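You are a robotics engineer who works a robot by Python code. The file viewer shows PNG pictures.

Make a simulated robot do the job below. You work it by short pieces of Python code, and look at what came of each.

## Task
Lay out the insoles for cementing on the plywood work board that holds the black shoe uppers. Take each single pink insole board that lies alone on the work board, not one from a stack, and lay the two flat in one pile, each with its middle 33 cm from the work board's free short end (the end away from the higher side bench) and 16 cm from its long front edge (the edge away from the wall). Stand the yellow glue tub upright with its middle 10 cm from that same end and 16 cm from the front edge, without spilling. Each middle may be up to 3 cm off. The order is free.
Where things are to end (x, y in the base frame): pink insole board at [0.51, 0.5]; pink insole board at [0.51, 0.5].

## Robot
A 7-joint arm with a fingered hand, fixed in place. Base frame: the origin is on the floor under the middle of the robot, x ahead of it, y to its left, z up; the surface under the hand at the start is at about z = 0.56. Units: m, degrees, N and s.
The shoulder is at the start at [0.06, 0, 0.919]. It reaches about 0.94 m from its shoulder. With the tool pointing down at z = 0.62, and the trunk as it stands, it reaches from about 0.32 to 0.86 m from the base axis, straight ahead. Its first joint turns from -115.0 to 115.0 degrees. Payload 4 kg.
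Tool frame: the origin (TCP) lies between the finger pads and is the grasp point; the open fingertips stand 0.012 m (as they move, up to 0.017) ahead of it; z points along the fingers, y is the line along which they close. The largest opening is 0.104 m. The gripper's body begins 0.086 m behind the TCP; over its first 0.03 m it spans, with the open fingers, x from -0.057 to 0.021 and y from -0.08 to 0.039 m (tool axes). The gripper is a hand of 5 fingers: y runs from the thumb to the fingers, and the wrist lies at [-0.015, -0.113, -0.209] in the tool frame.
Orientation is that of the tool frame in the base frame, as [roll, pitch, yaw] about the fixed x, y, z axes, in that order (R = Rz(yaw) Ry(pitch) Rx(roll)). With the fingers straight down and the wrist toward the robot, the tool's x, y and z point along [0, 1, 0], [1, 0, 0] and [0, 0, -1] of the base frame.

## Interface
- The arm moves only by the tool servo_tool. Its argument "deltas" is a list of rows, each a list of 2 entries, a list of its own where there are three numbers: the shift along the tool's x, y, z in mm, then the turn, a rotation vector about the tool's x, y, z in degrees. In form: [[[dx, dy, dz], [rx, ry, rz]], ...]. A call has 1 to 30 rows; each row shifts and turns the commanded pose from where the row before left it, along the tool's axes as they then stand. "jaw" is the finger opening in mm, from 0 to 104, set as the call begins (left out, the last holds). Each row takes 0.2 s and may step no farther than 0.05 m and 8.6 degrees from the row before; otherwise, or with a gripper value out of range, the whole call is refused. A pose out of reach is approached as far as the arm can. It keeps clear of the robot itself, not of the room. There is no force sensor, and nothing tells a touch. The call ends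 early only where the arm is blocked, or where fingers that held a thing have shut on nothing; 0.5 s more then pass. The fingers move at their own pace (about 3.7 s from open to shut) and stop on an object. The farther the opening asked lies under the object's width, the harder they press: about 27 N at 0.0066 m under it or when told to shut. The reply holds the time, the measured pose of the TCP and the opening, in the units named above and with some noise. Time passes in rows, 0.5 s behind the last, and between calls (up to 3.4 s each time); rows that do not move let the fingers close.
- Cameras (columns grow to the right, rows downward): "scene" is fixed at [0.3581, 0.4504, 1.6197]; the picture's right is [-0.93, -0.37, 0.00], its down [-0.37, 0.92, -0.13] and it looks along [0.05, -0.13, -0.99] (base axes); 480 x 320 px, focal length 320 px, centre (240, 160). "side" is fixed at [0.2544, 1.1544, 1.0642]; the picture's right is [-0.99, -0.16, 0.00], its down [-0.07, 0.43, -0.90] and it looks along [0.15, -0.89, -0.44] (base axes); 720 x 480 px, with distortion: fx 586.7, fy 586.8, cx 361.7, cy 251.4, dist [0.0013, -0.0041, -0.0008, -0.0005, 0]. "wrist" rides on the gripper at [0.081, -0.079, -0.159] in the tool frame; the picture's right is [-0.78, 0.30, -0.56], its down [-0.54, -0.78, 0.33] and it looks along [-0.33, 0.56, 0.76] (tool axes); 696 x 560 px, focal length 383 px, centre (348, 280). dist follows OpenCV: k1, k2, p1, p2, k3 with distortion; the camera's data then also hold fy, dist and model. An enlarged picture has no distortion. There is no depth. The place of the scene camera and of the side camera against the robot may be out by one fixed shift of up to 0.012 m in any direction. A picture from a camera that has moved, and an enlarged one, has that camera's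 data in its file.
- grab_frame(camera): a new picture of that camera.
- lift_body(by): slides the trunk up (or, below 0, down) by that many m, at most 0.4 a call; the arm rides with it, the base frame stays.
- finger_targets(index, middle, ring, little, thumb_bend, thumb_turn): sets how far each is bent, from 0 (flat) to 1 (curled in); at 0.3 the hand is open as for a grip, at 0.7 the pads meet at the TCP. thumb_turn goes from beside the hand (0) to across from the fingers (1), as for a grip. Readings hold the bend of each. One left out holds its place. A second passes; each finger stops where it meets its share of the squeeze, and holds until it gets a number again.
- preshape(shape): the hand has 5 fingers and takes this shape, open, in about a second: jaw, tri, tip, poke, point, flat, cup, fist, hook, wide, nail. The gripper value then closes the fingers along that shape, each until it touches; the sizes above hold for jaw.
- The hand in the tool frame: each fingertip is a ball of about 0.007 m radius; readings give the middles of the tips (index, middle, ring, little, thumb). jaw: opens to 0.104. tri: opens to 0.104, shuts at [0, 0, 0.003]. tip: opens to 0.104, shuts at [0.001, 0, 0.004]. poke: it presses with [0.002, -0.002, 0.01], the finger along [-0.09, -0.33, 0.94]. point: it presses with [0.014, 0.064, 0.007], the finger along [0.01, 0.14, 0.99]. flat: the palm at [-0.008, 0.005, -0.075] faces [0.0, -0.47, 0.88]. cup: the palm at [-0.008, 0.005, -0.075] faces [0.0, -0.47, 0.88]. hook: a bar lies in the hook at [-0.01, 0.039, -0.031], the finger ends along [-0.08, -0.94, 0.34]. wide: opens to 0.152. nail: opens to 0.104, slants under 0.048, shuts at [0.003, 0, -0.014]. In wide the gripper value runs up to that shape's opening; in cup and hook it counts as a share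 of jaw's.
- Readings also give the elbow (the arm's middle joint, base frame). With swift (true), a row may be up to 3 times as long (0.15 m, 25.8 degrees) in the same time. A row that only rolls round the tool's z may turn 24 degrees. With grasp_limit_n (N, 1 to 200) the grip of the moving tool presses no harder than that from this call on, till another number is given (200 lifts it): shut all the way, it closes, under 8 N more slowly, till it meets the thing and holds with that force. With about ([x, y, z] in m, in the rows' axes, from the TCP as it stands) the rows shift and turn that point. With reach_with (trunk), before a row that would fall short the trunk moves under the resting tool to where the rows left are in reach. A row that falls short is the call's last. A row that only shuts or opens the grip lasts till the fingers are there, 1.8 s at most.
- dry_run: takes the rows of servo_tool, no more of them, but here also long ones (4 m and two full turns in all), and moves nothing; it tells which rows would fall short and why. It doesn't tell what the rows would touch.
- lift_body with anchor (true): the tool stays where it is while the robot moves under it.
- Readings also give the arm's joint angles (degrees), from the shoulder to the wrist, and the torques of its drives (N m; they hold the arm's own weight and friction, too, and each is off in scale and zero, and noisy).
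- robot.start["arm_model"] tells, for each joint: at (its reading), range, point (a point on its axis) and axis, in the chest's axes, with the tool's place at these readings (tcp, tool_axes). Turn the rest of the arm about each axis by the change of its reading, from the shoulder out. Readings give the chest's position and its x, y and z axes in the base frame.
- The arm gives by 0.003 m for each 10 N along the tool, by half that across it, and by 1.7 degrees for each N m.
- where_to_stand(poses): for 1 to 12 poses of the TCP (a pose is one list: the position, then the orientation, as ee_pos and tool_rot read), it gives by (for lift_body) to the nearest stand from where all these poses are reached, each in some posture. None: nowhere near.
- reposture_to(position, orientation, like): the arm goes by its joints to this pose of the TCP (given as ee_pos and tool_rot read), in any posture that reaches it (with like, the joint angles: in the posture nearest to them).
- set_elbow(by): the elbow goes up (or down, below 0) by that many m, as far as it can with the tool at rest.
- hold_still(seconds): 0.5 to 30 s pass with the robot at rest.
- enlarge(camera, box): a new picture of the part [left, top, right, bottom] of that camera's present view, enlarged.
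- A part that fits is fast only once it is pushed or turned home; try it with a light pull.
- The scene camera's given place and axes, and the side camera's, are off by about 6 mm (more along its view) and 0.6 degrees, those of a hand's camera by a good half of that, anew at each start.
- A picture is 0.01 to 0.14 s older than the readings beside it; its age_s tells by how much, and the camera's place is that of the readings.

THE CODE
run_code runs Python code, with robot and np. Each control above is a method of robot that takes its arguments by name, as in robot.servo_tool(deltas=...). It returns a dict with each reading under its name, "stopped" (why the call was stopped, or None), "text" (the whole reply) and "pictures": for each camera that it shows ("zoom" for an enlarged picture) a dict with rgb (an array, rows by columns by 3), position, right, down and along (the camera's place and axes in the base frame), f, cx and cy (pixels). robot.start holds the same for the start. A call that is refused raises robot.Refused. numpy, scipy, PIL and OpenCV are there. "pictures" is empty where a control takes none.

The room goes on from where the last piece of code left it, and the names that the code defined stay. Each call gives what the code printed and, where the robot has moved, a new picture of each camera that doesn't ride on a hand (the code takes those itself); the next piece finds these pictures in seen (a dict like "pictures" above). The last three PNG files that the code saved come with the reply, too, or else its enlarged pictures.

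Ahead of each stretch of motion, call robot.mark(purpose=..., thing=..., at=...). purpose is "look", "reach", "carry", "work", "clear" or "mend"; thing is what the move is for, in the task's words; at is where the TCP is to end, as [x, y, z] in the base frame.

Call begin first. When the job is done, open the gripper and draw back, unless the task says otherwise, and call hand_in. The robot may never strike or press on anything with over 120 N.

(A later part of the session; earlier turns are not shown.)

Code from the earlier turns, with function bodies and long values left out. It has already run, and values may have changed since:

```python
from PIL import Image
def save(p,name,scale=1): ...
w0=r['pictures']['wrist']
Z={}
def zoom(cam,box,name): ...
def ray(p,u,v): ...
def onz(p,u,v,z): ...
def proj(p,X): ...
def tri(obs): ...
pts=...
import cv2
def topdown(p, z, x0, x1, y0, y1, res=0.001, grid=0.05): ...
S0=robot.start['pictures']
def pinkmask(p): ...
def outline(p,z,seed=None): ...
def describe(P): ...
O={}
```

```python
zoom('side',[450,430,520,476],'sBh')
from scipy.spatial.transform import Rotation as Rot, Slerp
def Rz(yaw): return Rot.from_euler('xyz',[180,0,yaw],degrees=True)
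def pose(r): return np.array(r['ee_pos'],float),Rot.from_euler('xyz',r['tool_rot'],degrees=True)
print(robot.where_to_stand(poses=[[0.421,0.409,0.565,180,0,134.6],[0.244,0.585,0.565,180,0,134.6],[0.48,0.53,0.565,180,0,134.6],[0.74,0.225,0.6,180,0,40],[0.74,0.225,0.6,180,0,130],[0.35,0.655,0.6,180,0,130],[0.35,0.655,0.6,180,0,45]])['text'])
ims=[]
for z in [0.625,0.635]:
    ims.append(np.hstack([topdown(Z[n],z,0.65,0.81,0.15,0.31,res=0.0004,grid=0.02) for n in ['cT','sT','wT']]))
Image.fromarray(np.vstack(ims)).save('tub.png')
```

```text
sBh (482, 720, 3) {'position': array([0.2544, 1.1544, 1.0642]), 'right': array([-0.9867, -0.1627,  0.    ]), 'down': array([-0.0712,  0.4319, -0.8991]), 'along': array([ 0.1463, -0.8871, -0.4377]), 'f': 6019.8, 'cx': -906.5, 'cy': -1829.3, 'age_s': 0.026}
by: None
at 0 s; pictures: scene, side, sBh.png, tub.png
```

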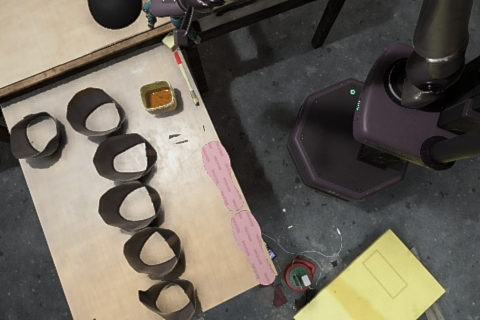

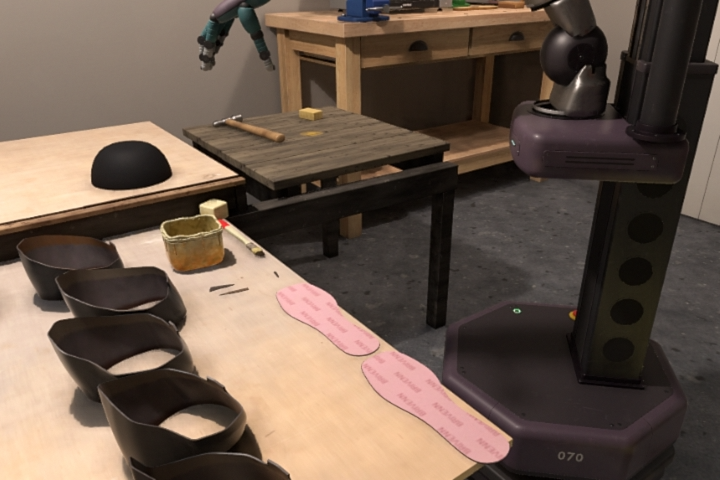

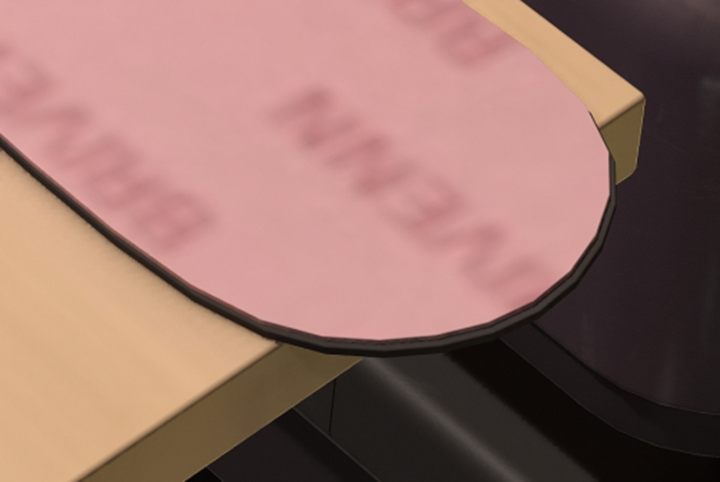

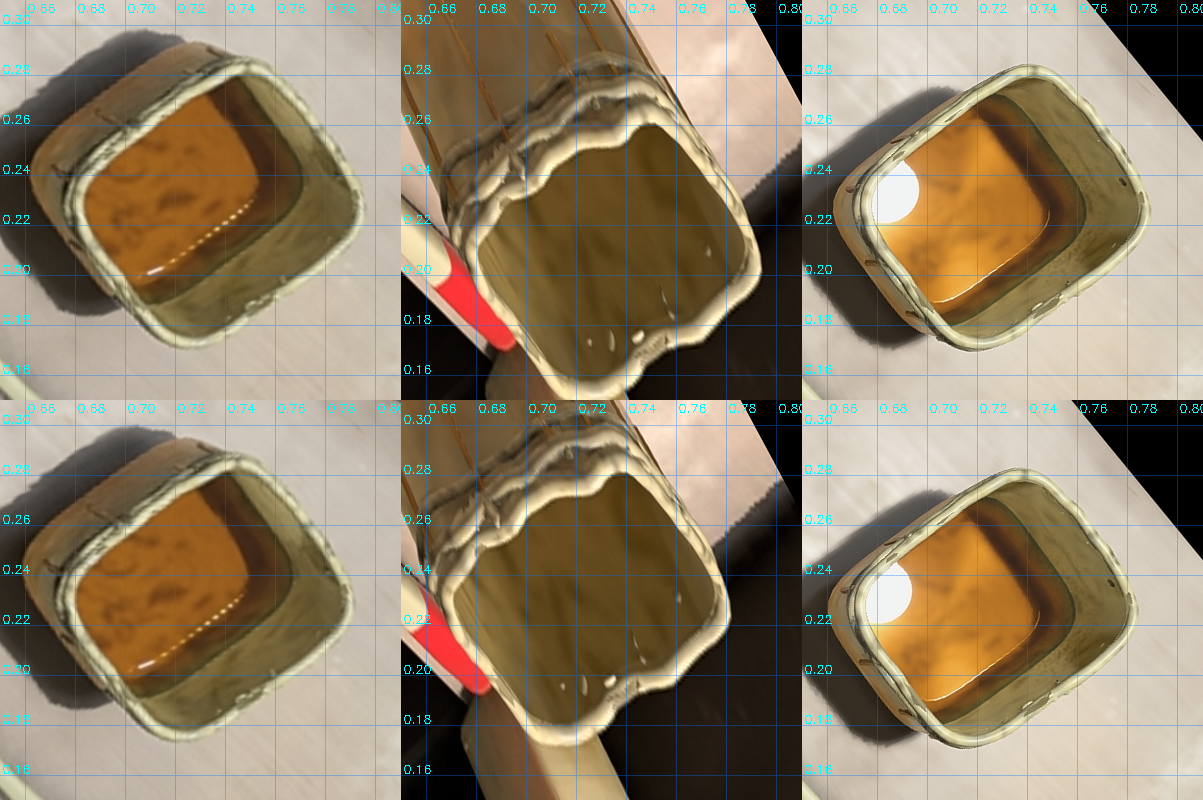

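```python
for ps in [[0.421,0.409,0.565,180,0,134.6],[0.244,0.585,0.565,180,0,134.6],[0.48,0.53,0.565,180,0,134.6],[0.727,0.228,0.6,180,0,35],[0.727,0.228,0.6,180,0,125],[0.727,0.228,0.6,180,0,-145],[0.35,0.655,0.6,180,0,135],[0.35,0.655,0.6,180,0,45],[0.35,0.655,0.6,180,0,90],[0.35,0.655,0.6,180,0,-145]]:
    print(ps,robot.where_to_stand(poses=[ps])['text'])
def rows_from(cur,poses):
    p,R=cur; rows=[]
    for q,Q in poses:
        rows.append([(R.inv().apply(q-p)*1000).round(3).tolist(),np.degrees((R.inv()*Q).as_rotvec()).round(3).tolist()]); p,R=q,Q
    return rows
def bez(P,t):
    P=[np.asarray(x,float) for x in P]
    while len(P)>1: P=[(1-t)*a+t*b for a,b in zip(P[:-1],P[1:])]
    return P[0]
def path(cur,ctrl,Rend,n,rot_span=(0,1),ease=True):
    p,R=cur; ts=np.linspace(0,1,400); C=np.array([bez([p]+list(ctrl),t) for t in ts])
    L=np.r_[0,np.cumsum(np.linalg.norm(np.diff(C,axis=0),axis=1))]
    sl=Slerp([0,1],Rot.concatenate([R,Rend])); out=[]
    for i in range(1,n+1):
        x=i/n; s=(0.5-0.5*np.cos(np.pi*x)) if ease else x
        q=np.array([np.interp(s*L[-1],L,C[:,k]) for k in range(3)])
        a=np.clip((s-rot_span[0])/(rot_span[1]-rot_span[0]),0,1)
        out.append((q,sl(a)))
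    return out
cur=pose(robot.start)
ps=path(cur,[[0.47,0.36,0.80],[0.421,0.409,0.72],[0.421,0.409,0.605]],Rz(134.5),18,(0,0.85))
rows=rows_from(cur,ps); print(max(np.linalg.norm(r[0]) for r in rows),max(np.linalg.norm(r[1]) for r in rows))
print(robot.dry_run(deltas=rows)['text'])
ps2=[ps[-1],(np.array([0.421,0.409,0.555]),Rz(134.5)),(np.array([0.48,0.53,0.555]),Rz(134.5)),(np.array([0.244,0.585,0.555]),Rz(134.5)),(np.array([0.727,0.228,0.72]),Rz(125)),(np.array([0.727,0.228,0.6]),Rz(125)),(np.array([0.35,0.655,0.6]),Rz(135))]
print(robot.dry_run(deltas=rows_from(cur,ps2))['text'])
```

```text
[0.421, 0.409, 0.565, 180, 0, 134.6] by: 0.0
[0.244, 0.585, 0.565, 180, 0, 134.6] by: 0.0
[0.48, 0.53, 0.565, 180, 0, 134.6] by: -0.1
[0.727, 0.228, 0.6, 180, 0, 35] by: None
[0.727, 0.228, 0.6, 180, 0, 125] by: -0.1
[0.727, 0.228, 0.6, 180, 0, -145] by: None
[0.35, 0.655, 0.6, 180, 0, 135] by: -0.1
[0.35, 0.655, 0.6, 180, 0, 45] by: None
[0.35, 0.655, 0.6, 180, 0, 90] by: -0.1
[0.35, 0.655, 0.6, 180, 0, -145] by: None
43.34124273714357 4.546025516866354
every row is in reach
fingertips at the last pose, as now bent (base frame): [[0.457, 0.454, 0.604], [0.469, 0.443, 0.603], [0.481, 0.431, 0.607], [0.49, 0.418, 0.626], [0.378, 0.368, 0.605]]
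every row is in reach
fingertips at the last pose, as now bent (base frame): [[0.385, 0.7, 0.6], [0.398, 0.689, 0.599], [0.41, 0.677, 0.603], [0.419, 0.665, 0.622], [0.307, 0.613, 0.6]]
at 0 s; pictures: scene, side
```

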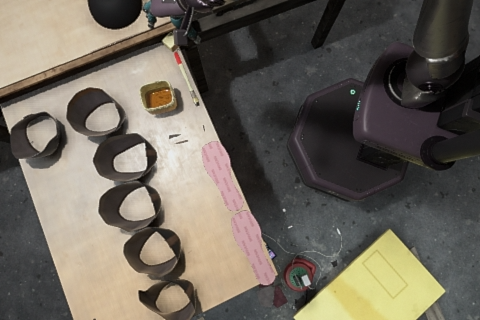

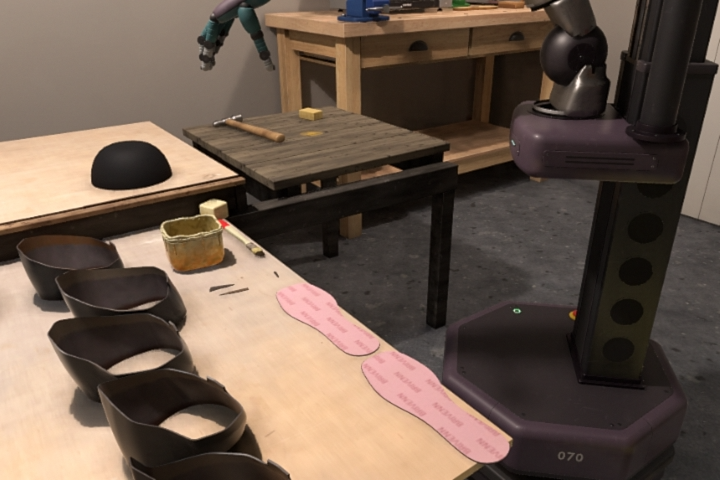

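```python
LOG=[]
def go(ps,cur=None,**kw):
    global CMD,last
    rows=rows_from(CMD if cur is None else cur,ps)
    last=robot.servo_tool(deltas=rows,**kw); CMD=ps[-1]; LOG.append(last)
    print(last['text']); print('stopped',last['stopped'],'err mm',(np.array(last['ee_pos'])-CMD[0])*1000)
    return last
robot.mark(purpose='reach',thing='pink insole board',at=[0.421,0.409,0.595])
r=robot.preshape(shape='nail'); print(r['text'])
CMD=pose(r)
ps=path(CMD,[[0.47,0.36,0.80],[0.421,0.409,0.72],[0.421,0.409,0.595]],Rz(134.5),18,(0,0.85))
go(ps,jaw=47)
w1=robot.grab_frame(camera='wrist')['pictures']['wrist']; save(w1,'w1.png')
uv=proj(S0['side'],CMD[0]); print(uv)
zoom('side',[int(uv[0]-75),int(uv[1]-65),int(uv[0]+75),int(uv[1]+45)],'s1')
```

```text
t: 0.9
ee_pos: [0.6522, 0.1345, 0.9049]
tool_rot: [-179.9, 0.1, 90.0]
opening: 0.1032
shape: nail
bend: [0.31, 0.9, 0.92, 0.92, 0.3, 0.97]
fingertips: [[0.0011, 0.0587, 0.0024], [-0.0084, -0.0029, -0.0434], [-0.025, -0.0085, -0.0505], [-0.0365, -0.0079, -0.0568], [0.0008, -0.0586, 0.0017]]
joint angles: [-6.2, 27.6, 11.2, 81.6, -23.5, 37.0, 29.0]
joint torques: [1.28, -10.68, 2.06, -9.46, -0.25, -0.61, -0.12]
elbow: [0.2205, 0.018, 1.2281]
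trunk travel left (down, up): [-0.499, 0.491]
chest position: [0.0012, 0.001, 0.919]
chest axes: [[1.0, -0.0001, -0.0016], [0.0001, 1.0, -0.001], [0.0016, 0.001, 1.0]]
t: 5.3
ee_pos: [0.4189, 0.4097, 0.5967]
tool_rot: [-179.8, 0.1, 134.4]
opening: 0.0473
shape: nail
bend: [0.61, 0.93, 0.95, 0.96, 0.39, 1.0]
fingertips: [[0.0012, 0.0304, -0.014], [-0.0088, -0.0032, -0.0471], [-0.0246, -0.0071, -0.0553], [-0.037, -0.0081, -0.0621], [0.0002, -0.0325, -0.0141]]
joint angles: [-63.9, 56.3, -20.3, 101.3, -34.4, -15.6, 49.8]
joint torques: [0.46, -12.98, -2.83, -4.19, 0.12, -0.43, -0.11]
elbow: [0.1905, 0.2638, 1.1149]
joints allow a turn about the tool's z of: [180.0, -340.0]
trunk travel left (down, up): [-0.499, 0.491]
chest position: [0.0011, 0.0015, 0.9191]
chest axes: [[1.0, 0.0, -0.001], [0.0, 1.0, -0.0022], [0.001, 0.0022, 1.0]]
stopped None err mm [-2.1  0.7  1.7]
[333.3143 309.3943]
s1 (482, 720, 3) {'position': array([0.2544, 1.1544, 1.0642]), 'right': array([-0.9867, -0.1627,  0.    ]), 'down': array([-0.0712,  0.4319, -0.8991]), 'along': array([ 0.1463, -0.8871, -0.4377]), 'f': 2570.9, 'cx': 485.6, 'cy': 32.2, 'age_s': 0.021}
at 5 s; pictures: scene, side, w1.png, s1.png
```

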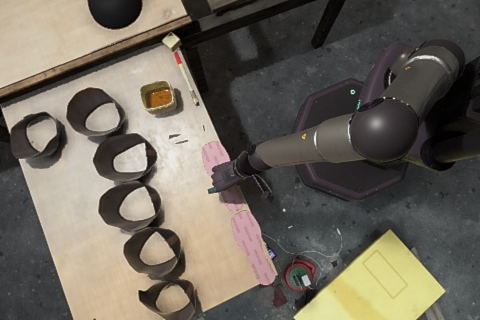

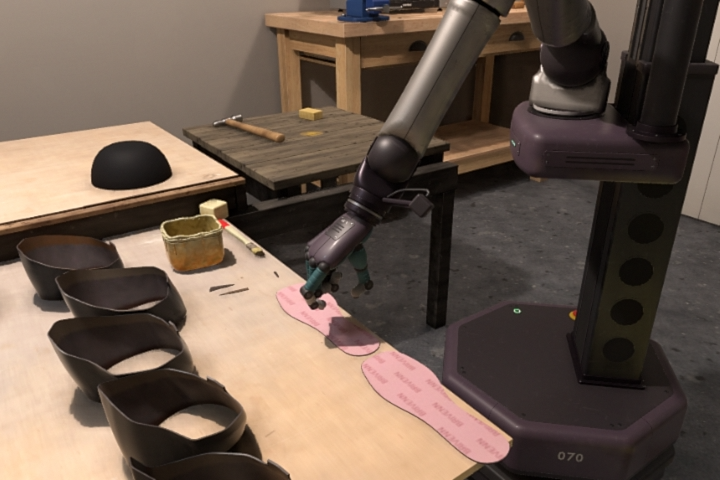

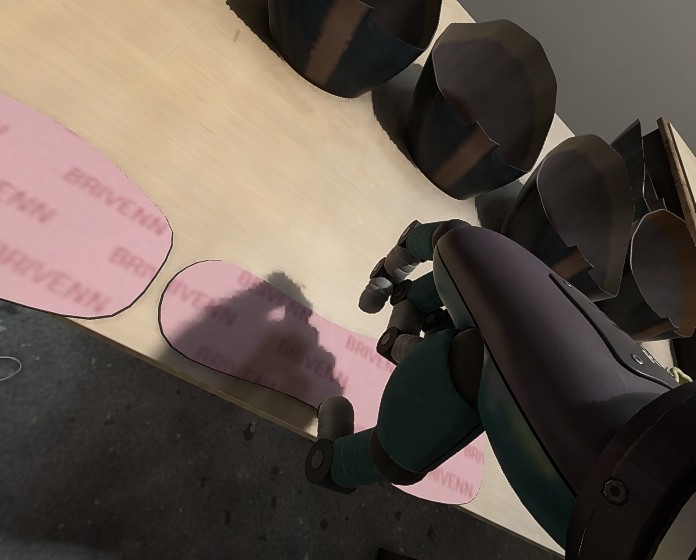

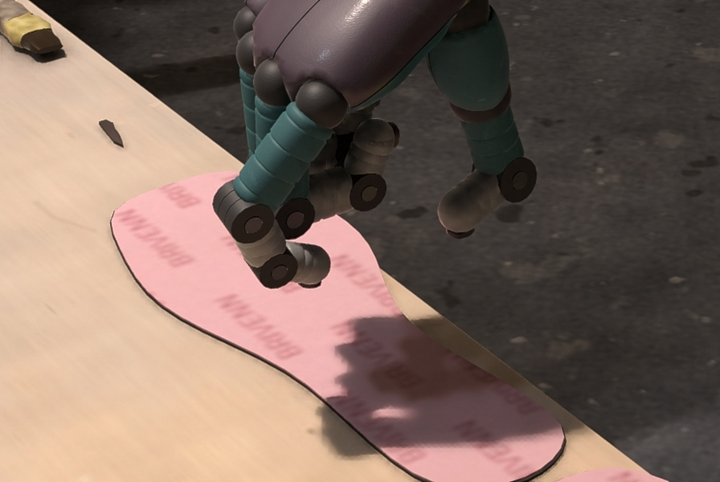

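```python
zoom('side',[300,270,380,320],'s1t')
zoom('wrist',[280,260,440,450],'w1t')
zoom('wrist',[100,200,420,460],'w1h')
def tips(r):
    p,R=pose(r); return p+R.apply(np.array(r['fingertips']))
T1=tips(last); r1=last; print(T1[[0,4]])
for n in ['s1t','w1t']: print(n,proj(Z[n],T1[[0,4]]))
T0=tips(robot.start)
print(proj(Z['sH'],T0[[0,4]]),proj(Z['wTh'],T0[4]),proj(Z['wF'],T0[:3]))
```

```text
s1t (482, 720, 3) {'position': array([0.2544, 1.1544, 1.0642]), 'right': array([-0.9867, -0.1627,  0.    ]), 'down': array([-0.0712,  0.4319, -0.8991]), 'along': array([ 0.1463, -0.8871, -0.4377]), 'f': 5276.8, 'cx': 554.9, 'cy': -151.0, 'age_s': 0.021}
w1t (560, 696, 3) {'position': array([0.3074, 0.4119, 0.7534]), 'right': array([ 0.7557, -0.3465,  0.5556]), 'down': array([-0.1811, -0.926 , -0.3311]), 'along': array([ 0.6292,  0.1496, -0.7627]), 'f': 1128.8, 'cx': 312.6, 'cy': 58.9, 'age_s': 0.031}
w1h (560, 696, 3) {'position': array([0.3074, 0.4119, 0.7534]), 'right': array([ 0.7557, -0.3465,  0.5556]), 'down': array([-0.1811, -0.926 , -0.3311]), 'along': array([ 0.6292,  0.1496, -0.7627]), 'f': 824.9, 'cx': 537.5, 'cy': 172.3, 'age_s': 0.031}
[[0.4398 0.4319 0.6106]
 [0.3956 0.3872 0.6109]]
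s1t [[156.8147 351.838 ]
 [470.1495 236.8509]]
w1t [[392.3186  86.6925]
 [284.6597 439.6994]]
[[105.0727 396.8757]
 [548.9489 401.0584]] [256.3382 286.7443] [[169.5594 211.2993]
 [285.7356 303.5091]
 [418.7977 376.5818]]
at 5 s; pictures: s1t.png, w1t.png, w1h.png
```

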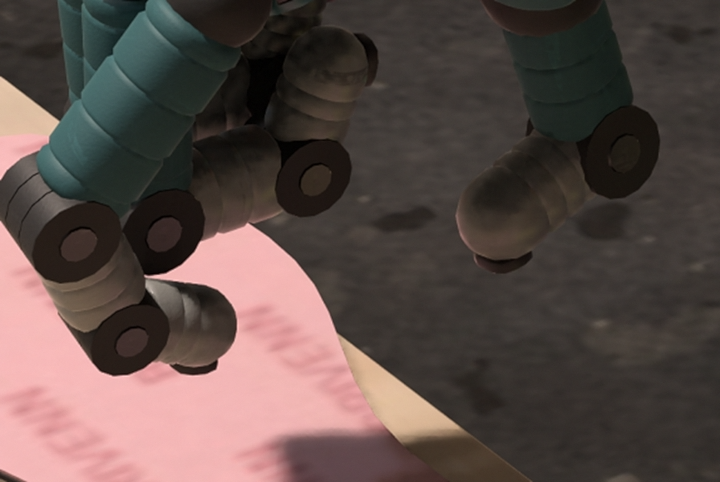

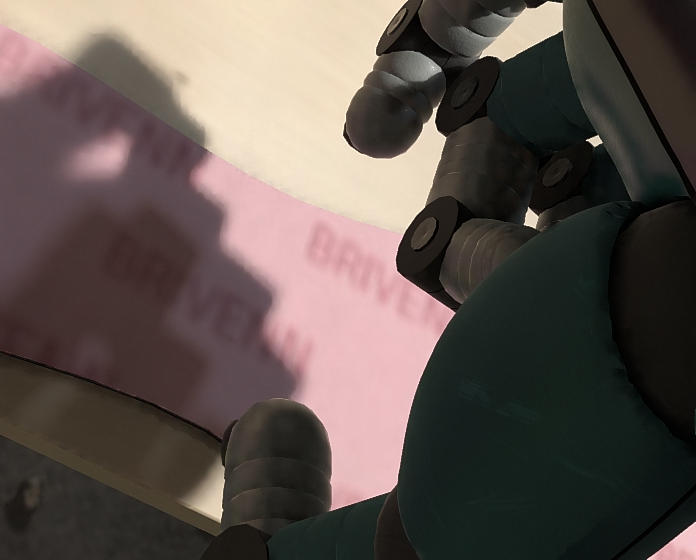

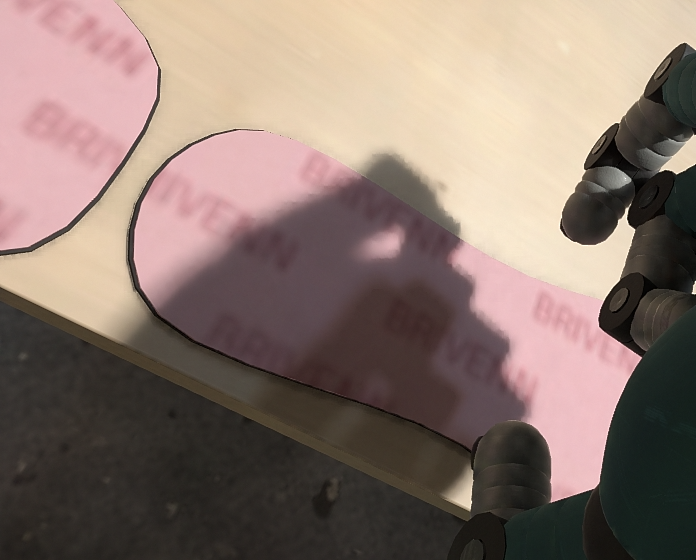

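```python
zoom('side',[240,405,310,455],'sM')
zoom('wrist',[190,5,290,85],'wM')
zoom('scene',[165,230,215,270],'cM')
```

```text
sM (482, 720, 3) {'position': array([0.2544, 1.1544, 1.0642]), 'right': array([-0.9867, -0.1627,  0.    ]), 'down': array([-0.0712,  0.4319, -0.8991]), 'along': array([ 0.1463, -0.8871, -0.4377]), 'f': 5658.4, 'cx': 1195.8, 'cy': -1482.0, 'age_s': 0.021}
wM (560, 696, 3) {'position': array([0.3074, 0.4119, 0.7534]), 'right': array([ 0.7557, -0.3465,  0.5556]), 'down': array([-0.1811, -0.926 , -0.3311]), 'along': array([ 0.6292,  0.1496, -0.7627]), 'f': 2665.7, 'cx': 1099.7, 'cy': 1915.6, 'age_s': 0.031}
cM (320, 480, 3) {'position': array([0.3581, 0.4504, 1.6197]), 'right': array([-0.9287, -0.3708,  0.    ]), 'down': array([-0.3674,  0.9202, -0.1347]), 'along': array([ 0.05  , -0.1251, -0.9909]), 'f': 2561.2, 'cx': 640.0, 'cy': -560.0, 'age_s': 0.025}
at 5 s; pictures: sM.png, wM.png, cM.png
```

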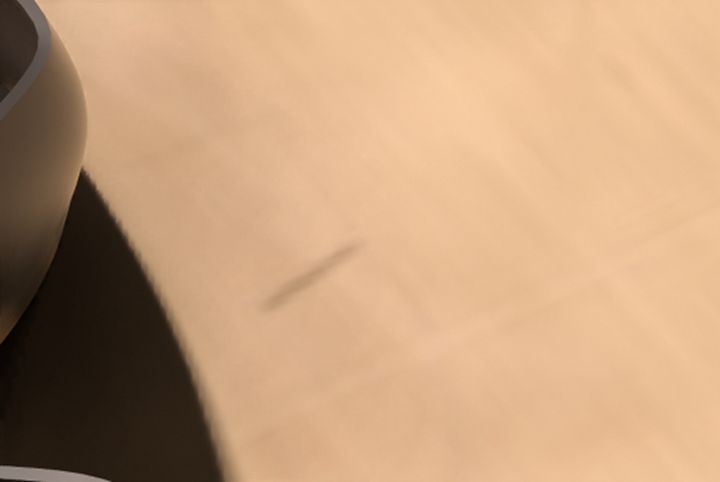

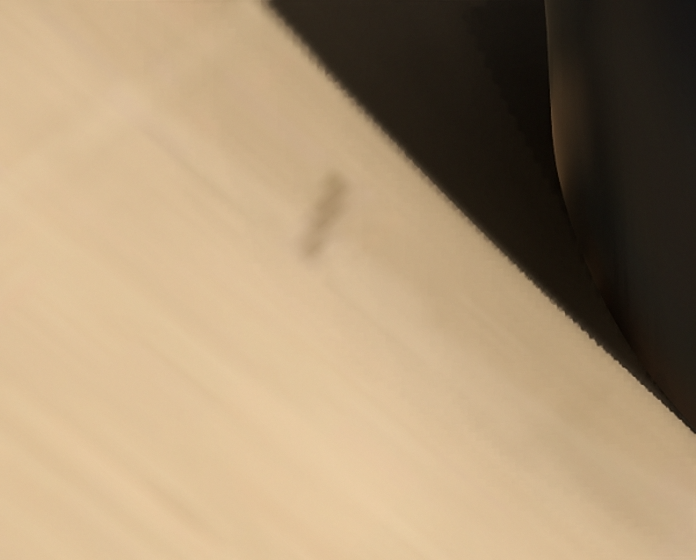

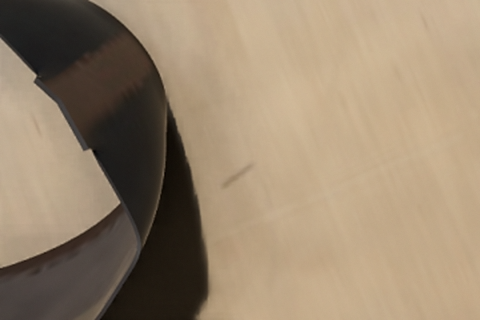

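```python
from scipy.optimize import least_squares
def kind(p):
    if np.allclose(p['position'],S0['scene']['position']): return 0
    if np.allclose(p['position'],S0['side']['position']): return 1
    return 2
def corr(p,x=None):
    x=CX if x is None else x
    k=kind(p); d=x[6*k:6*k+6]; A=np.stack([p['right'],p['down'],p['along']],1)
    B=A@Rot.from_rotvec(d[3:]).as_matrix(); q=dict(p); q['position']=p['position']+A@d[:3]
    q['right'],q['down'],q['along']=B[:,0],B[:,1],B[:,2]; return q
marks=[(pts['scrap1tip'],0.001),(pts['spot'],0),(pts['scrap1c'],0.001),(pts['scrap3'],0.001),(pts['corner'],0),
 (pts['spotA']+[(Z['w1t'],182,78)],0),([(Z['sM'],312,276),(Z['wM'],324,215),(Z['cM'],238,175.5)],0)]
known=[(Z['s1t'],197,327,T1[0]),(Z['s1t'],504,213,T1[4]),(Z['sH'],139,395,T0[0]),(Z['sH'],581,396,T0[4]),
 (Z['w1t'],384,120,T1[0]),(Z['w1t'],278,452,T1[4]),(Z['wF'],155,262,T0[0]),(Z['wF'],272,345,T0[1]),(Z['wF'],405,410,T0[2]),(Z['wTh'],262,335,T0[4])]
def res(x):
    out=[]
    for k,(sp,sr) in enumerate([(0.009,0.010),(0.009,0.010),(0.0035,0.006)]):
        out+=list(x[6*k:6*k+3]/sp)+list(x[6*k+3:6*k+6]/sr)
    def e(p,u,v,X,s):
        q=corr(p,x); dep=(X-q['position'])@q['along']; return list((proj(q,X)-[u,v])/q['f']*dep/s)
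    for i,(ob,h) in enumerate(marks):
        X=np.array([x[19+2*i],x[20+2*i],x[18]+h])
        for p,u,v in ob: out+=e(p,u,v,X,0.0008 if kind(p)==2 else 0.0005)
    for p,u,v,X in known: out+=e(p,u,v,X,0.0008)
    return np.array(out)
x0=np.r_[np.zeros(18),0.563,np.concatenate([tri(o)[0][:2] for o,h in marks])]
sol=least_squares(res,x0); CX=sol.x[:18]; ZB=sol.x[18]
cov=np.linalg.inv(sol.jac.T@sol.jac)
print(CX.reshape(3,6),'ZB',ZB,'+-',np.sqrt(cov[18,18])); print(np.round(sol.fun,1))
def cen_ax(P):
    c=(P[:,:2]*1000).astype(np.float32); M=cv2.moments(c); cen=np.array([M['m10'],M['m01']])/M['m00']/1000
    return cen,np.degrees(0.5*np.arctan2(2*M['mu11'],M['mu20']-M['mu02']))
for n in ['cA','sA','cB','sB']:
    O[n]=outline(corr(Z[n]),ZB+0.0023); print(n,cen_ax(O[n]))
ims=[]
for p in [Z['cA'],Z['sA'],w1]:
    im=topdown(corr(p),ZB+0.0023,0.33,0.49,0.33,0.49,res=0.0004,grid=0.02)
    for t in T1[[0,4]]: cv2.circle(im,(int((t[0]-0.33)/0.0004),int((0.49-t[1])/0.0004)),4,(255,0,0),-1)
    ims.append(im)
Image.fromarray(np.hstack(ims)).save('al.png')
```

```text
[[-0.0014  0.001   0.01    0.0006 -0.0008  0.0026]
 [-0.0001  0.0051 -0.0057  0.0016 -0.0067  0.0008]
 [ 0.0004 -0.0038 -0.0041  0.0041  0.0029  0.0013]] ZB 0.5597912119337213 +- 0.0007955354986405372
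[-0.2  0.1  1.1  0.1 -0.1  0.3 -0.   0.6 -0.6  0.2 -0.7  0.1  0.1 -1.1
 -1.2  0.7  0.5  0.2  0.  -0.2 -0.1  0.6  0.1  0.3  0.3 -0.2 -0.3  0.2
 -0.2 -0.1 -0.4  0.4  0.4 -0.4  0.2  0.   0.1  0.3 -0.1 -0.5  0.  -0.
 -0.   0.1  0.   0.1  0.   0.4  0.4  0.4  0.  -0.1 -0.2 -0.5 -0.1 -0.3
 -0.3 -0.2  0.6 -0.   0.2 -0.3 -0.4  0.3  0.2 -1.7  0.3  1.8  0.4 -0.5
  0.   0.3 -0.3  1.2 -0.9 -1.3]
cA (array([0.4536, 0.3819]), np.float64(-45.39720371724118))
sA (array([0.4532, 0.3827]), np.float64(-45.488206421454755))
cB (array([0.2765, 0.5577]), np.float64(-45.4653806634483))
sB (array([0.2763, 0.5582]), np.float64(-45.52454709580277))
at 5 s; pictures: al.png
```

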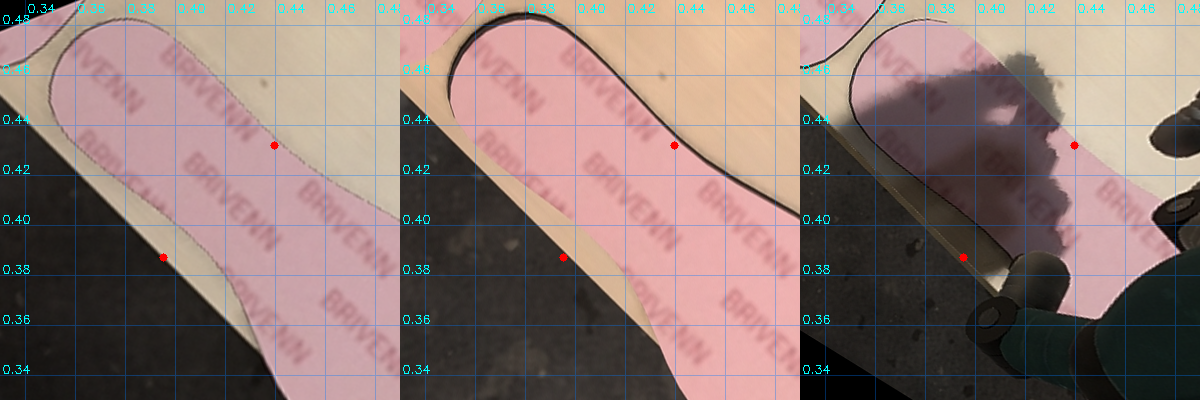

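```python
def axes(ang): 
    a=np.array([np.cos(np.radians(ang)),np.sin(np.radians(ang))]); return a,np.array([-a[1],a[0]])
cenA=np.array([0.4534,0.3823]); aA,bA=axes(-45.45)
RG=Rz(134.55)
gA=np.r_[cenA-0.040*aA+0.002*bA,0.554]-RG.apply([0.0007,-0.001,0])
print(gA)
robot.mark(purpose='reach',thing='pink insole board',at=gA.round(4).tolist())
CMD=pose(last)
ps=path(CMD,[gA+[0,0,0.028],gA+[0,0,0.02],gA],RG,7,(0,0.6))
go(ps)
def side_at(X,name,w=50):
    uv=proj(corr(S0['side']),X); h=w*2/3
    l=int(np.clip(uv[0]-w,0,720-2*w)); t=int(np.clip(uv[1]-h,0,480-2*h))
    r=robot.enlarge(camera='side',box=[l,t,int(l+2*w),int(t+2*h)]); Z[name]=r['pictures']['zoom']; save(Z[name],name+'.png')
def zoom(cam,box,name):
    r=robot.enlarge(camera=cam,box=box); p=r['pictures']['zoom']; Z[name]=p; save(p,name+'.png'); return p
side_at(gA+[0,0,0.012],'s2',40); zoom('wrist',[280,260,440,450],'w2'); print(tips(last)[[0,4]])
```

```text
[0.428  0.4124 0.554 ]
t: 7.0
ee_pos: [0.4288, 0.4125, 0.5554]
tool_rot: [179.7, -0.2, 134.5]
opening: 0.0472
shape: nail
bend: [0.61, 0.93, 0.95, 0.96, 0.39, 1.0]
fingertips: [[0.0012, 0.0304, -0.014], [-0.0088, -0.0032, -0.0471], [-0.0246, -0.0071, -0.0553], [-0.037, -0.0081, -0.0621], [0.0002, -0.0325, -0.0141]]
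joint angles: [-64.1, 63.6, -21.5, 97.3, -30.6, -19.2, 48.7]
joint torques: [1.11, -11.64, -2.65, -4.08, 0.12, -0.27, -0.14]
elbow: [0.197, 0.2793, 1.0744]
joints allow a turn about the tool's z of: [180.0, -340.0]
trunk travel left (down, up): [-0.499, 0.491]
chest position: [0.0008, 0.0013, 0.9192]
chest axes: [[1.0, 0.0, -0.0008], [0.0, 1.0, -0.0019], [0.0008, 0.0019, 1.0]]
stopped None err mm [0.8323 0.0887 1.4   ]
[[0.4496 0.4346 0.5696]
 [0.4055 0.3898 0.5693]]
at 7 s; pictures: scene, side, s2.png, w2.png
```

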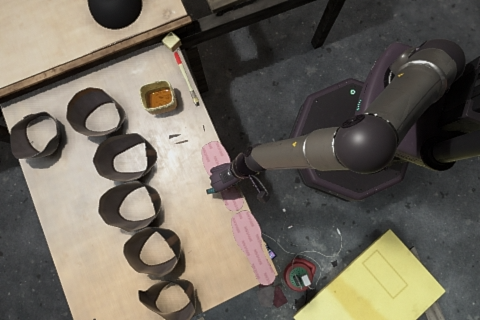

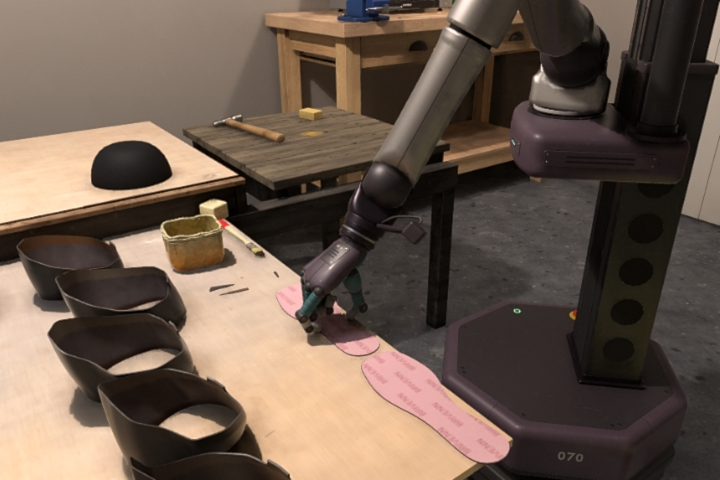

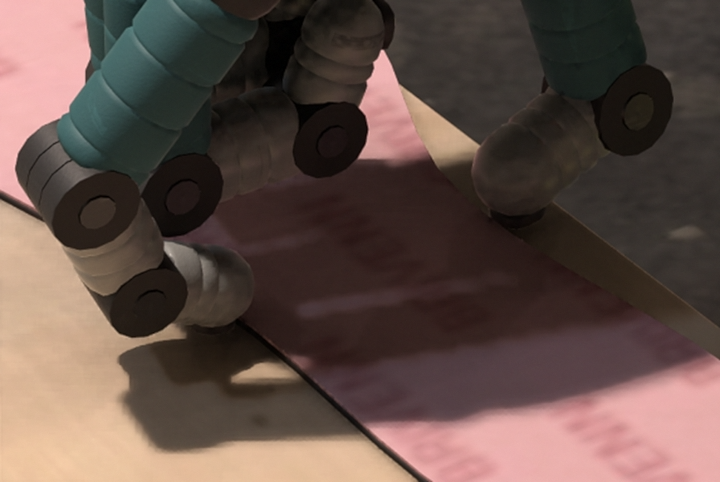

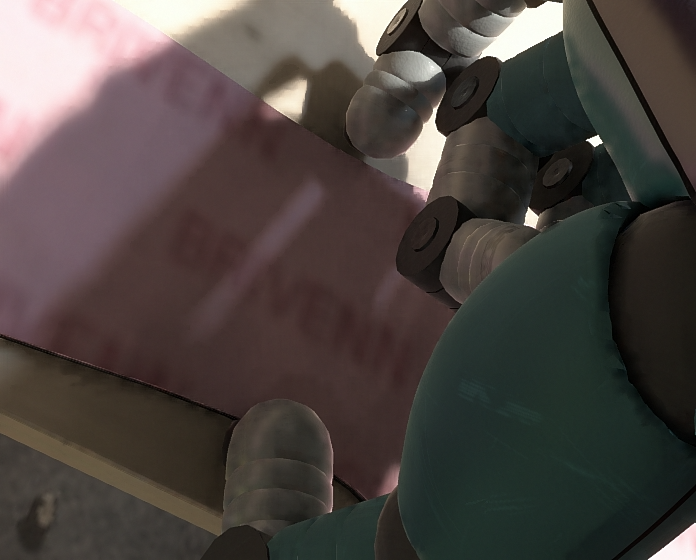

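```python
def bright(name,g=0.55):
    a=np.asarray(Z[name]['rgb'])/255.; Image.fromarray((a**g*255).astype(np.uint8)).save(name+'.png')
T=tips(last)
side_at(T[0]-[0,0,0.005],'s2i',14); bright('s2i')
side_at(T[4]-[0,0,0.005],'s2t',14); bright('s2t')
```

```text
at 7 s; pictures: s2i.png, s2t.png
```

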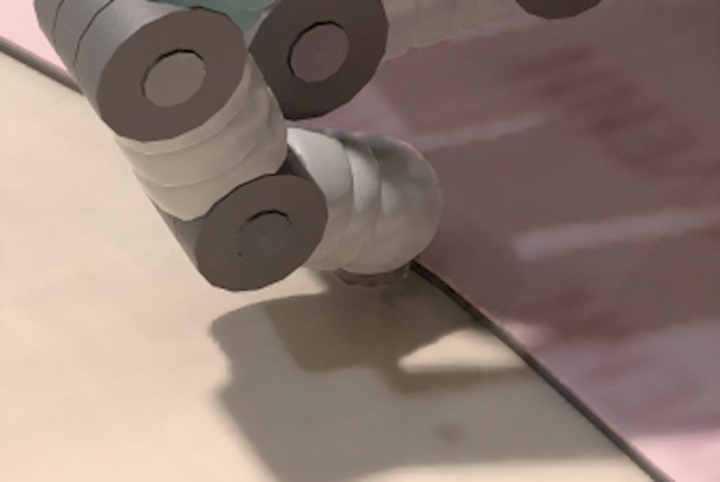

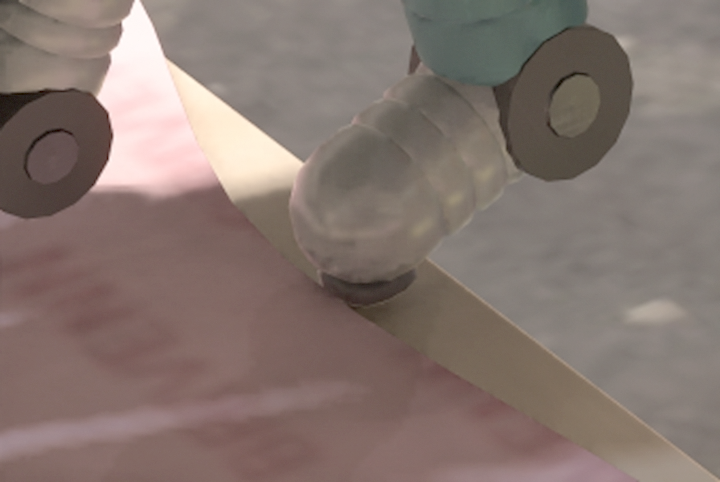

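```python
RG2=RG*Rot.from_rotvec([np.radians(1.3),0,0])
gA2=gA+[0,0,-0.0012]
robot.mark(purpose='reach',thing='pink insole board',at=gA2.round(4).tolist())
go([(gA2,RG2)])
go([(gA2,RG2)],jaw=0,grasp_limit_n=8)
side_at(gA+[0,0,0.012],'s3',40); bright('s3',0.7); zoom('wrist',[280,260,440,450],'w3'); bright('w3',0.7); print(tips(last)[[0,4]])
```

```text
t: 7.9
ee_pos: [0.4282, 0.4139, 0.5558]
tool_rot: [-179.1, -0.1, 134.4]
opening: 0.0461
shape: nail
bend: [0.62, 0.93, 0.95, 0.96, 0.39, 1.0]
fingertips: [[0.0014, 0.0294, -0.0152], [-0.0088, -0.0032, -0.0471], [-0.0246, -0.0071, -0.0553], [-0.037, -0.0081, -0.0621], [0.0001, -0.0313, -0.0151]]
joint angles: [-62.7, 63.3, -19.8, 96.3, -32.5, -17.1, 49.2]
joint torques: [0.3, -10.82, -2.12, -3.86, 0.01, -0.03, -0.17]
elbow: [0.2027, 0.2765, 1.0757]
joints allow a turn about the tool's z of: [170.0, -340.0]
trunk travel left (down, up): [-0.499, 0.491]
chest position: [0.0006, 0.0011, 0.9191]
chest axes: [[1.0, 0.0, -0.0006], [0.0, 1.0, -0.0017], [0.0006, 0.0017, 1.0]]
stopped None err mm [0.2323 1.4887 3.    ]
t: 11.0
ee_pos: [0.428, 0.4139, 0.5524]
tool_rot: [-179.1, -0.1, 134.5]
opening: 0.0003
shape: nail
bend: [0.78, 0.97, 0.99, 1.0, 1.0, 1.0]
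fingertips: [[0.0052, 0.0, -0.0154], [-0.0086, -0.0036, -0.0536], [-0.0251, -0.0076, -0.0613], [-0.0361, -0.007, -0.0672], [0.003, -0.0111, -0.017]]
joint angles: [-62.7, 63.5, -19.8, 96.2, -32.5, -17.2, 49.1]
joint torques: [0.03, -12.81, -2.59, -2.88, -0.03, -0.15, -0.11]
elbow: [0.2031, 0.2763, 1.0745]
joints allow a turn about the tool's z of: [170.0, -340.0]
trunk travel left (down, up): [-0.499, 0.491]
chest position: [0.0009, 0.0014, 0.9191]
chest axes: [[1.0, 0.0, -0.0009], [0.0, 1.0, -0.0021], [0.0009, 0.0021, 1.0]]
stopped None err mm [ 0.0323  1.4887 -0.4   ]
[[0.4245 0.4178 0.5678]
 [0.4182 0.4084 0.5696]]
at 11 s; pictures: scene, side, s3.png, w3.png
```

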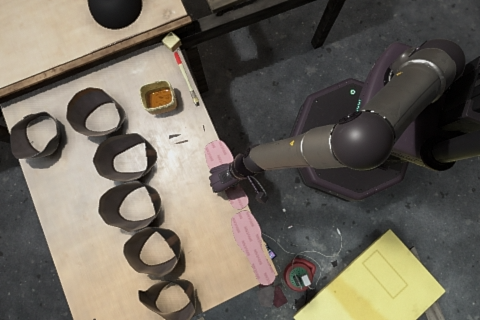

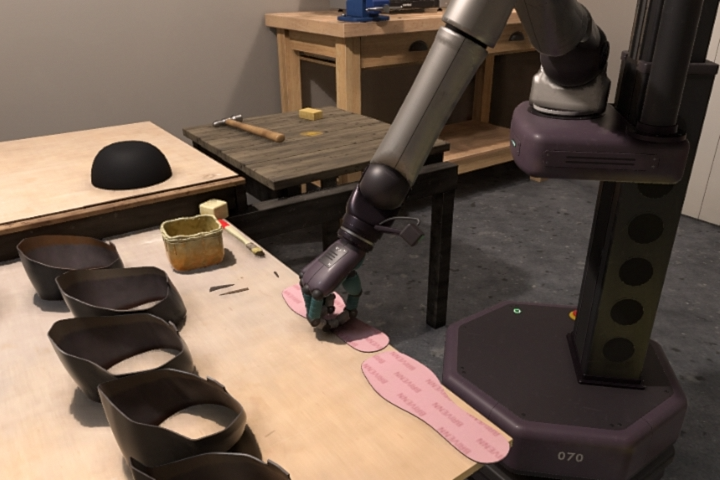

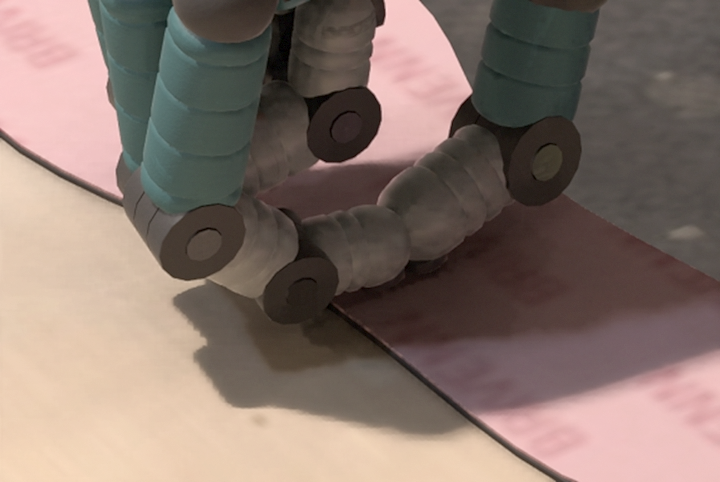

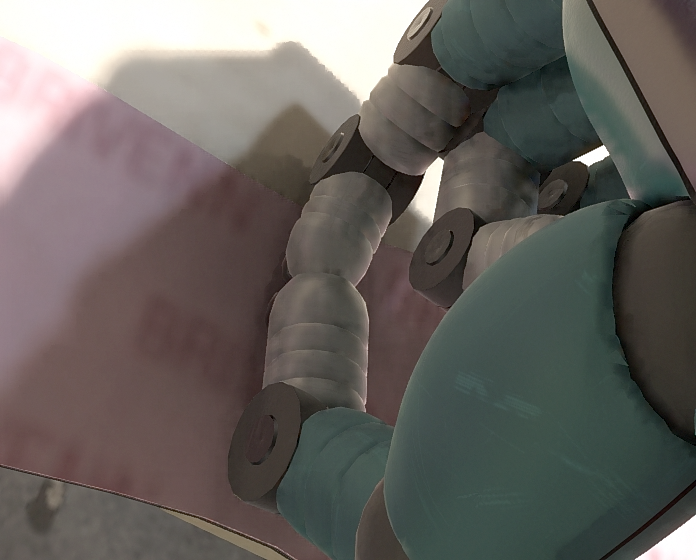

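```python
C0=onz(corr(Z['sB']),609,350,ZB); F0=onz(corr(Z['sT']),719,385,ZB); E0=onz(corr(Z['cB']),212,319.5,ZB)
print(C0,F0,E0,onz(corr(Z['cB']),326,262,ZB),onz(corr(Z['wT']),696,374,ZB))
angU=np.degrees(np.arctan2(*(F0-C0)[1::-1])); print(angU,np.degrees(np.arctan2(*(E0-C0)[1::-1])))
U,N=axes(angU)
def B2W(u,n,z): return np.r_[C0[:2]+u*U+n*N,z]
def W2B(X): X=np.asarray(X); return np.stack([(X[...,:2]-C0[:2])@U,(X[...,:2]-C0[:2])@N],-1)
def boardmap(p,z,u0,u1,n0,n1,res=0.0005,grid=0.02):
    us=np.arange(u0,u1,res); ns=np.arange(n1,n0,-res); UU,NN=np.meshgrid(us,ns)
    P=np.concatenate([C0[:2]+UU[...,None]*U+NN[...,None]*N,np.full(UU.shape+(1,),z)],-1)
    uv=proj(corr(p),P).astype(np.float32)
    im=np.ascontiguousarray(cv2.remap(np.asarray(p['rgb']).astype(np.uint8),uv[...,0]-0.5,uv[...,1]-0.5,cv2.INTER_CUBIC)); ov=im.copy()
    for g in np.arange(np.ceil(u0/grid)*grid,u1,grid):
        c=int(round((g-u0)/res)); cv2.line(ov,(c,0),(c,im.shape[0]),(0,120,255),1)
        for I in (im,ov): cv2.putText(I,'%d'%round(g*100),(c+2,12),0,0.4,(0,160,255),1)
    for g in np.arange(np.ceil(n0/grid)*grid,n1,grid):
        c=int(round((n1-g)/res)); cv2.line(ov,(0,c),(im.shape[1],c),(0,120,255),1)
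        for I in (im,ov): cv2.putText(I,'%d'%round(g*100),(2,c-2),0,0.4,(0,160,255),1)
    return cv2.addWeighted(im,0.7,ov,0.3,0)
zoom('side',[260,260,420,370],'s4'); zoom('scene',[185,130,285,220],'c4'); w4=robot.grab_frame(camera='wrist')['pictures']['wrist']
Image.fromarray(np.vstack([boardmap(p,ZB+0.0023,0.18,0.52,-0.05,0.11,res=0.0004) for p in [Z['s4'],Z['c4'],w4]])).save('m4.png')
side_at(tips(last)[0],'s4t',20); bright('s4t')
```

```text
[0.168  0.6129 0.5598] [0.5168 0.2656 0.5598] [0.24   0.6911 0.5598] [0.1681 0.613  0.5598] [0.7369 0.0485 0.5598]
-44.87151551084725 47.33263154221255
at 11 s; pictures: c4.png, m4.png, s4t.png
```

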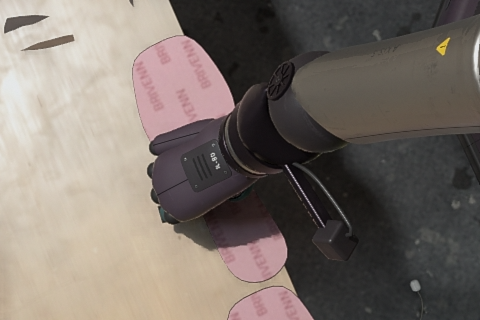

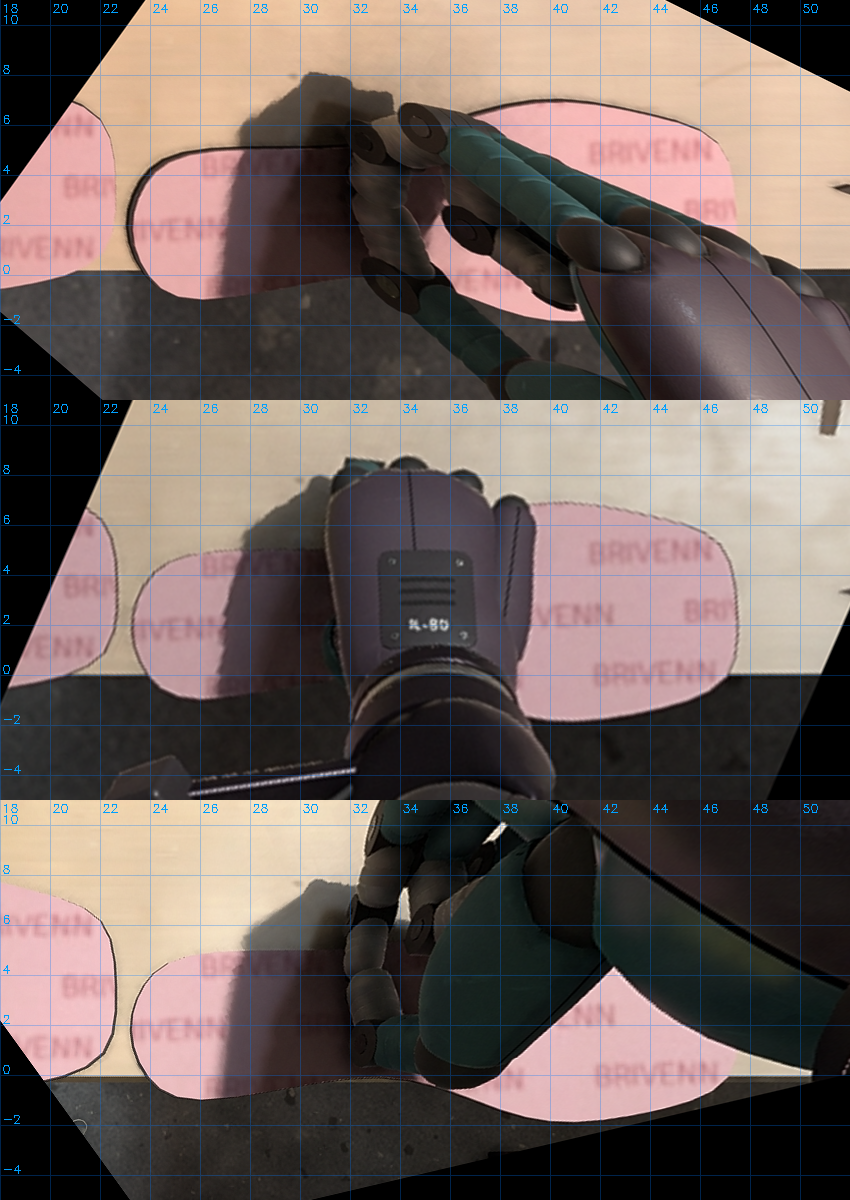

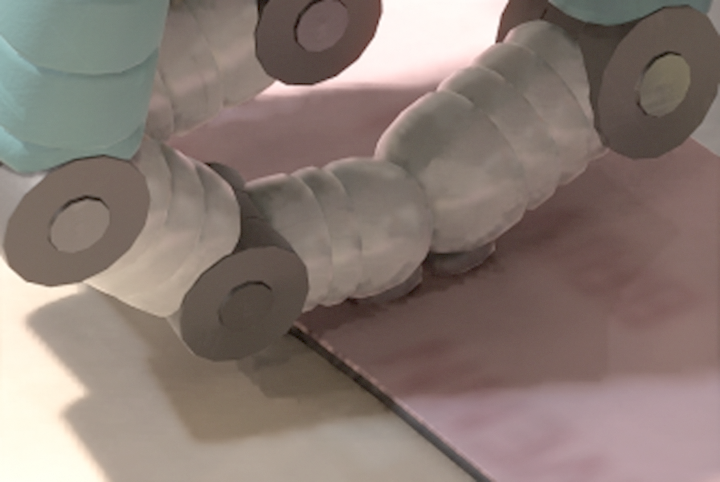

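```python
def ctri(*obs): return tri([(corr(Z[n] if isinstance(n,str) else n),u,v) for n,u,v in obs])
print('now idx',ctri(('w3',326,243),('s3',372,244)),'thumb',ctri(('w3',318,322),('s3',424,213)),tips(last)[[0,4]])
print('down idx',ctri(('w2',385,120),('s2',214,285)),'thumb',ctri(('w2',279,452),('s2',519,171)),tips(LOG[1])[[0,4]])
print('hover idx',ctri(('w1t',384,120),('s1t',197,327)),'thumb',ctri(('w1t',278,452),('s1t',504,213)),T1[[0,4]])
print('pressed',tips(LOG[2])[[0,4]], W2B(tips(LOG[2])[[0,4]]), W2B(tips(LOG[1])[[0,4]]),W2B(tips(last)[[0,4]]))
print('hubs hover idx DIP',ctri(('w1t',397,22),('s1t',131,342)),'now',ctri(('w3',333,146),('s3',301,292)),'thumb IP now',ctri(('w3',258,437),('s3',546,162)))
PA=W2B(O['cA']); k=abs(PA[:,0]-0.326)<0.001; print(PA[k])
zoom('wrist',[310,310,370,390],'w4t'); bright('w4t')
bright('s1t'); bright('w1t')
```

```text
now idx (array([0.4246, 0.4177, 0.5707]), [0.0001, 0.0001]) thumb (array([0.4179, 0.4067, 0.5708]), [0.0, 0.0]) [[0.4245 0.4178 0.5678]
 [0.4182 0.4084 0.5696]]
down idx (array([0.448 , 0.435 , 0.5711]), [0.0001, 0.0001]) thumb (array([0.4038, 0.3927, 0.572 ]), [0.0001, 0.0001]) [[0.4496 0.4346 0.5696]
 [0.4055 0.3898 0.5693]]
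hover idx (array([0.4398, 0.4307, 0.6096]), [0.0001, 0.0001]) thumb (array([0.3956, 0.3886, 0.6115]), [0.0002, 0.0002]) [[0.4398 0.4319 0.6106]
 [0.3956 0.3872 0.6109]]
pressed [[0.4484 0.4356 0.5705]
 [0.406  0.3922 0.5714]] [[0.3238 0.0722]
 [0.3244 0.0115]] [[0.3254 0.0723]
 [0.3257 0.0094]] [[0.3195 0.0427]
 [0.3216 0.0316]]
hubs hover idx DIP (array([0.4468, 0.4463, 0.6151]), [0.0004, 0.0004]) now (array([0.4338, 0.4324, 0.5696]), [0.0, 0.0]) thumb IP now (array([0.3982, 0.396 , 0.5762]), [0.0003, 0.0003])
[[0.3259 0.0656]
 [0.3252 0.0659]
 [0.3251 0.0144]
 [0.3261 0.0148]
 [0.3269 0.0145]]
at 11 s; pictures: w4t.png, s1t.png, w1t.png
```

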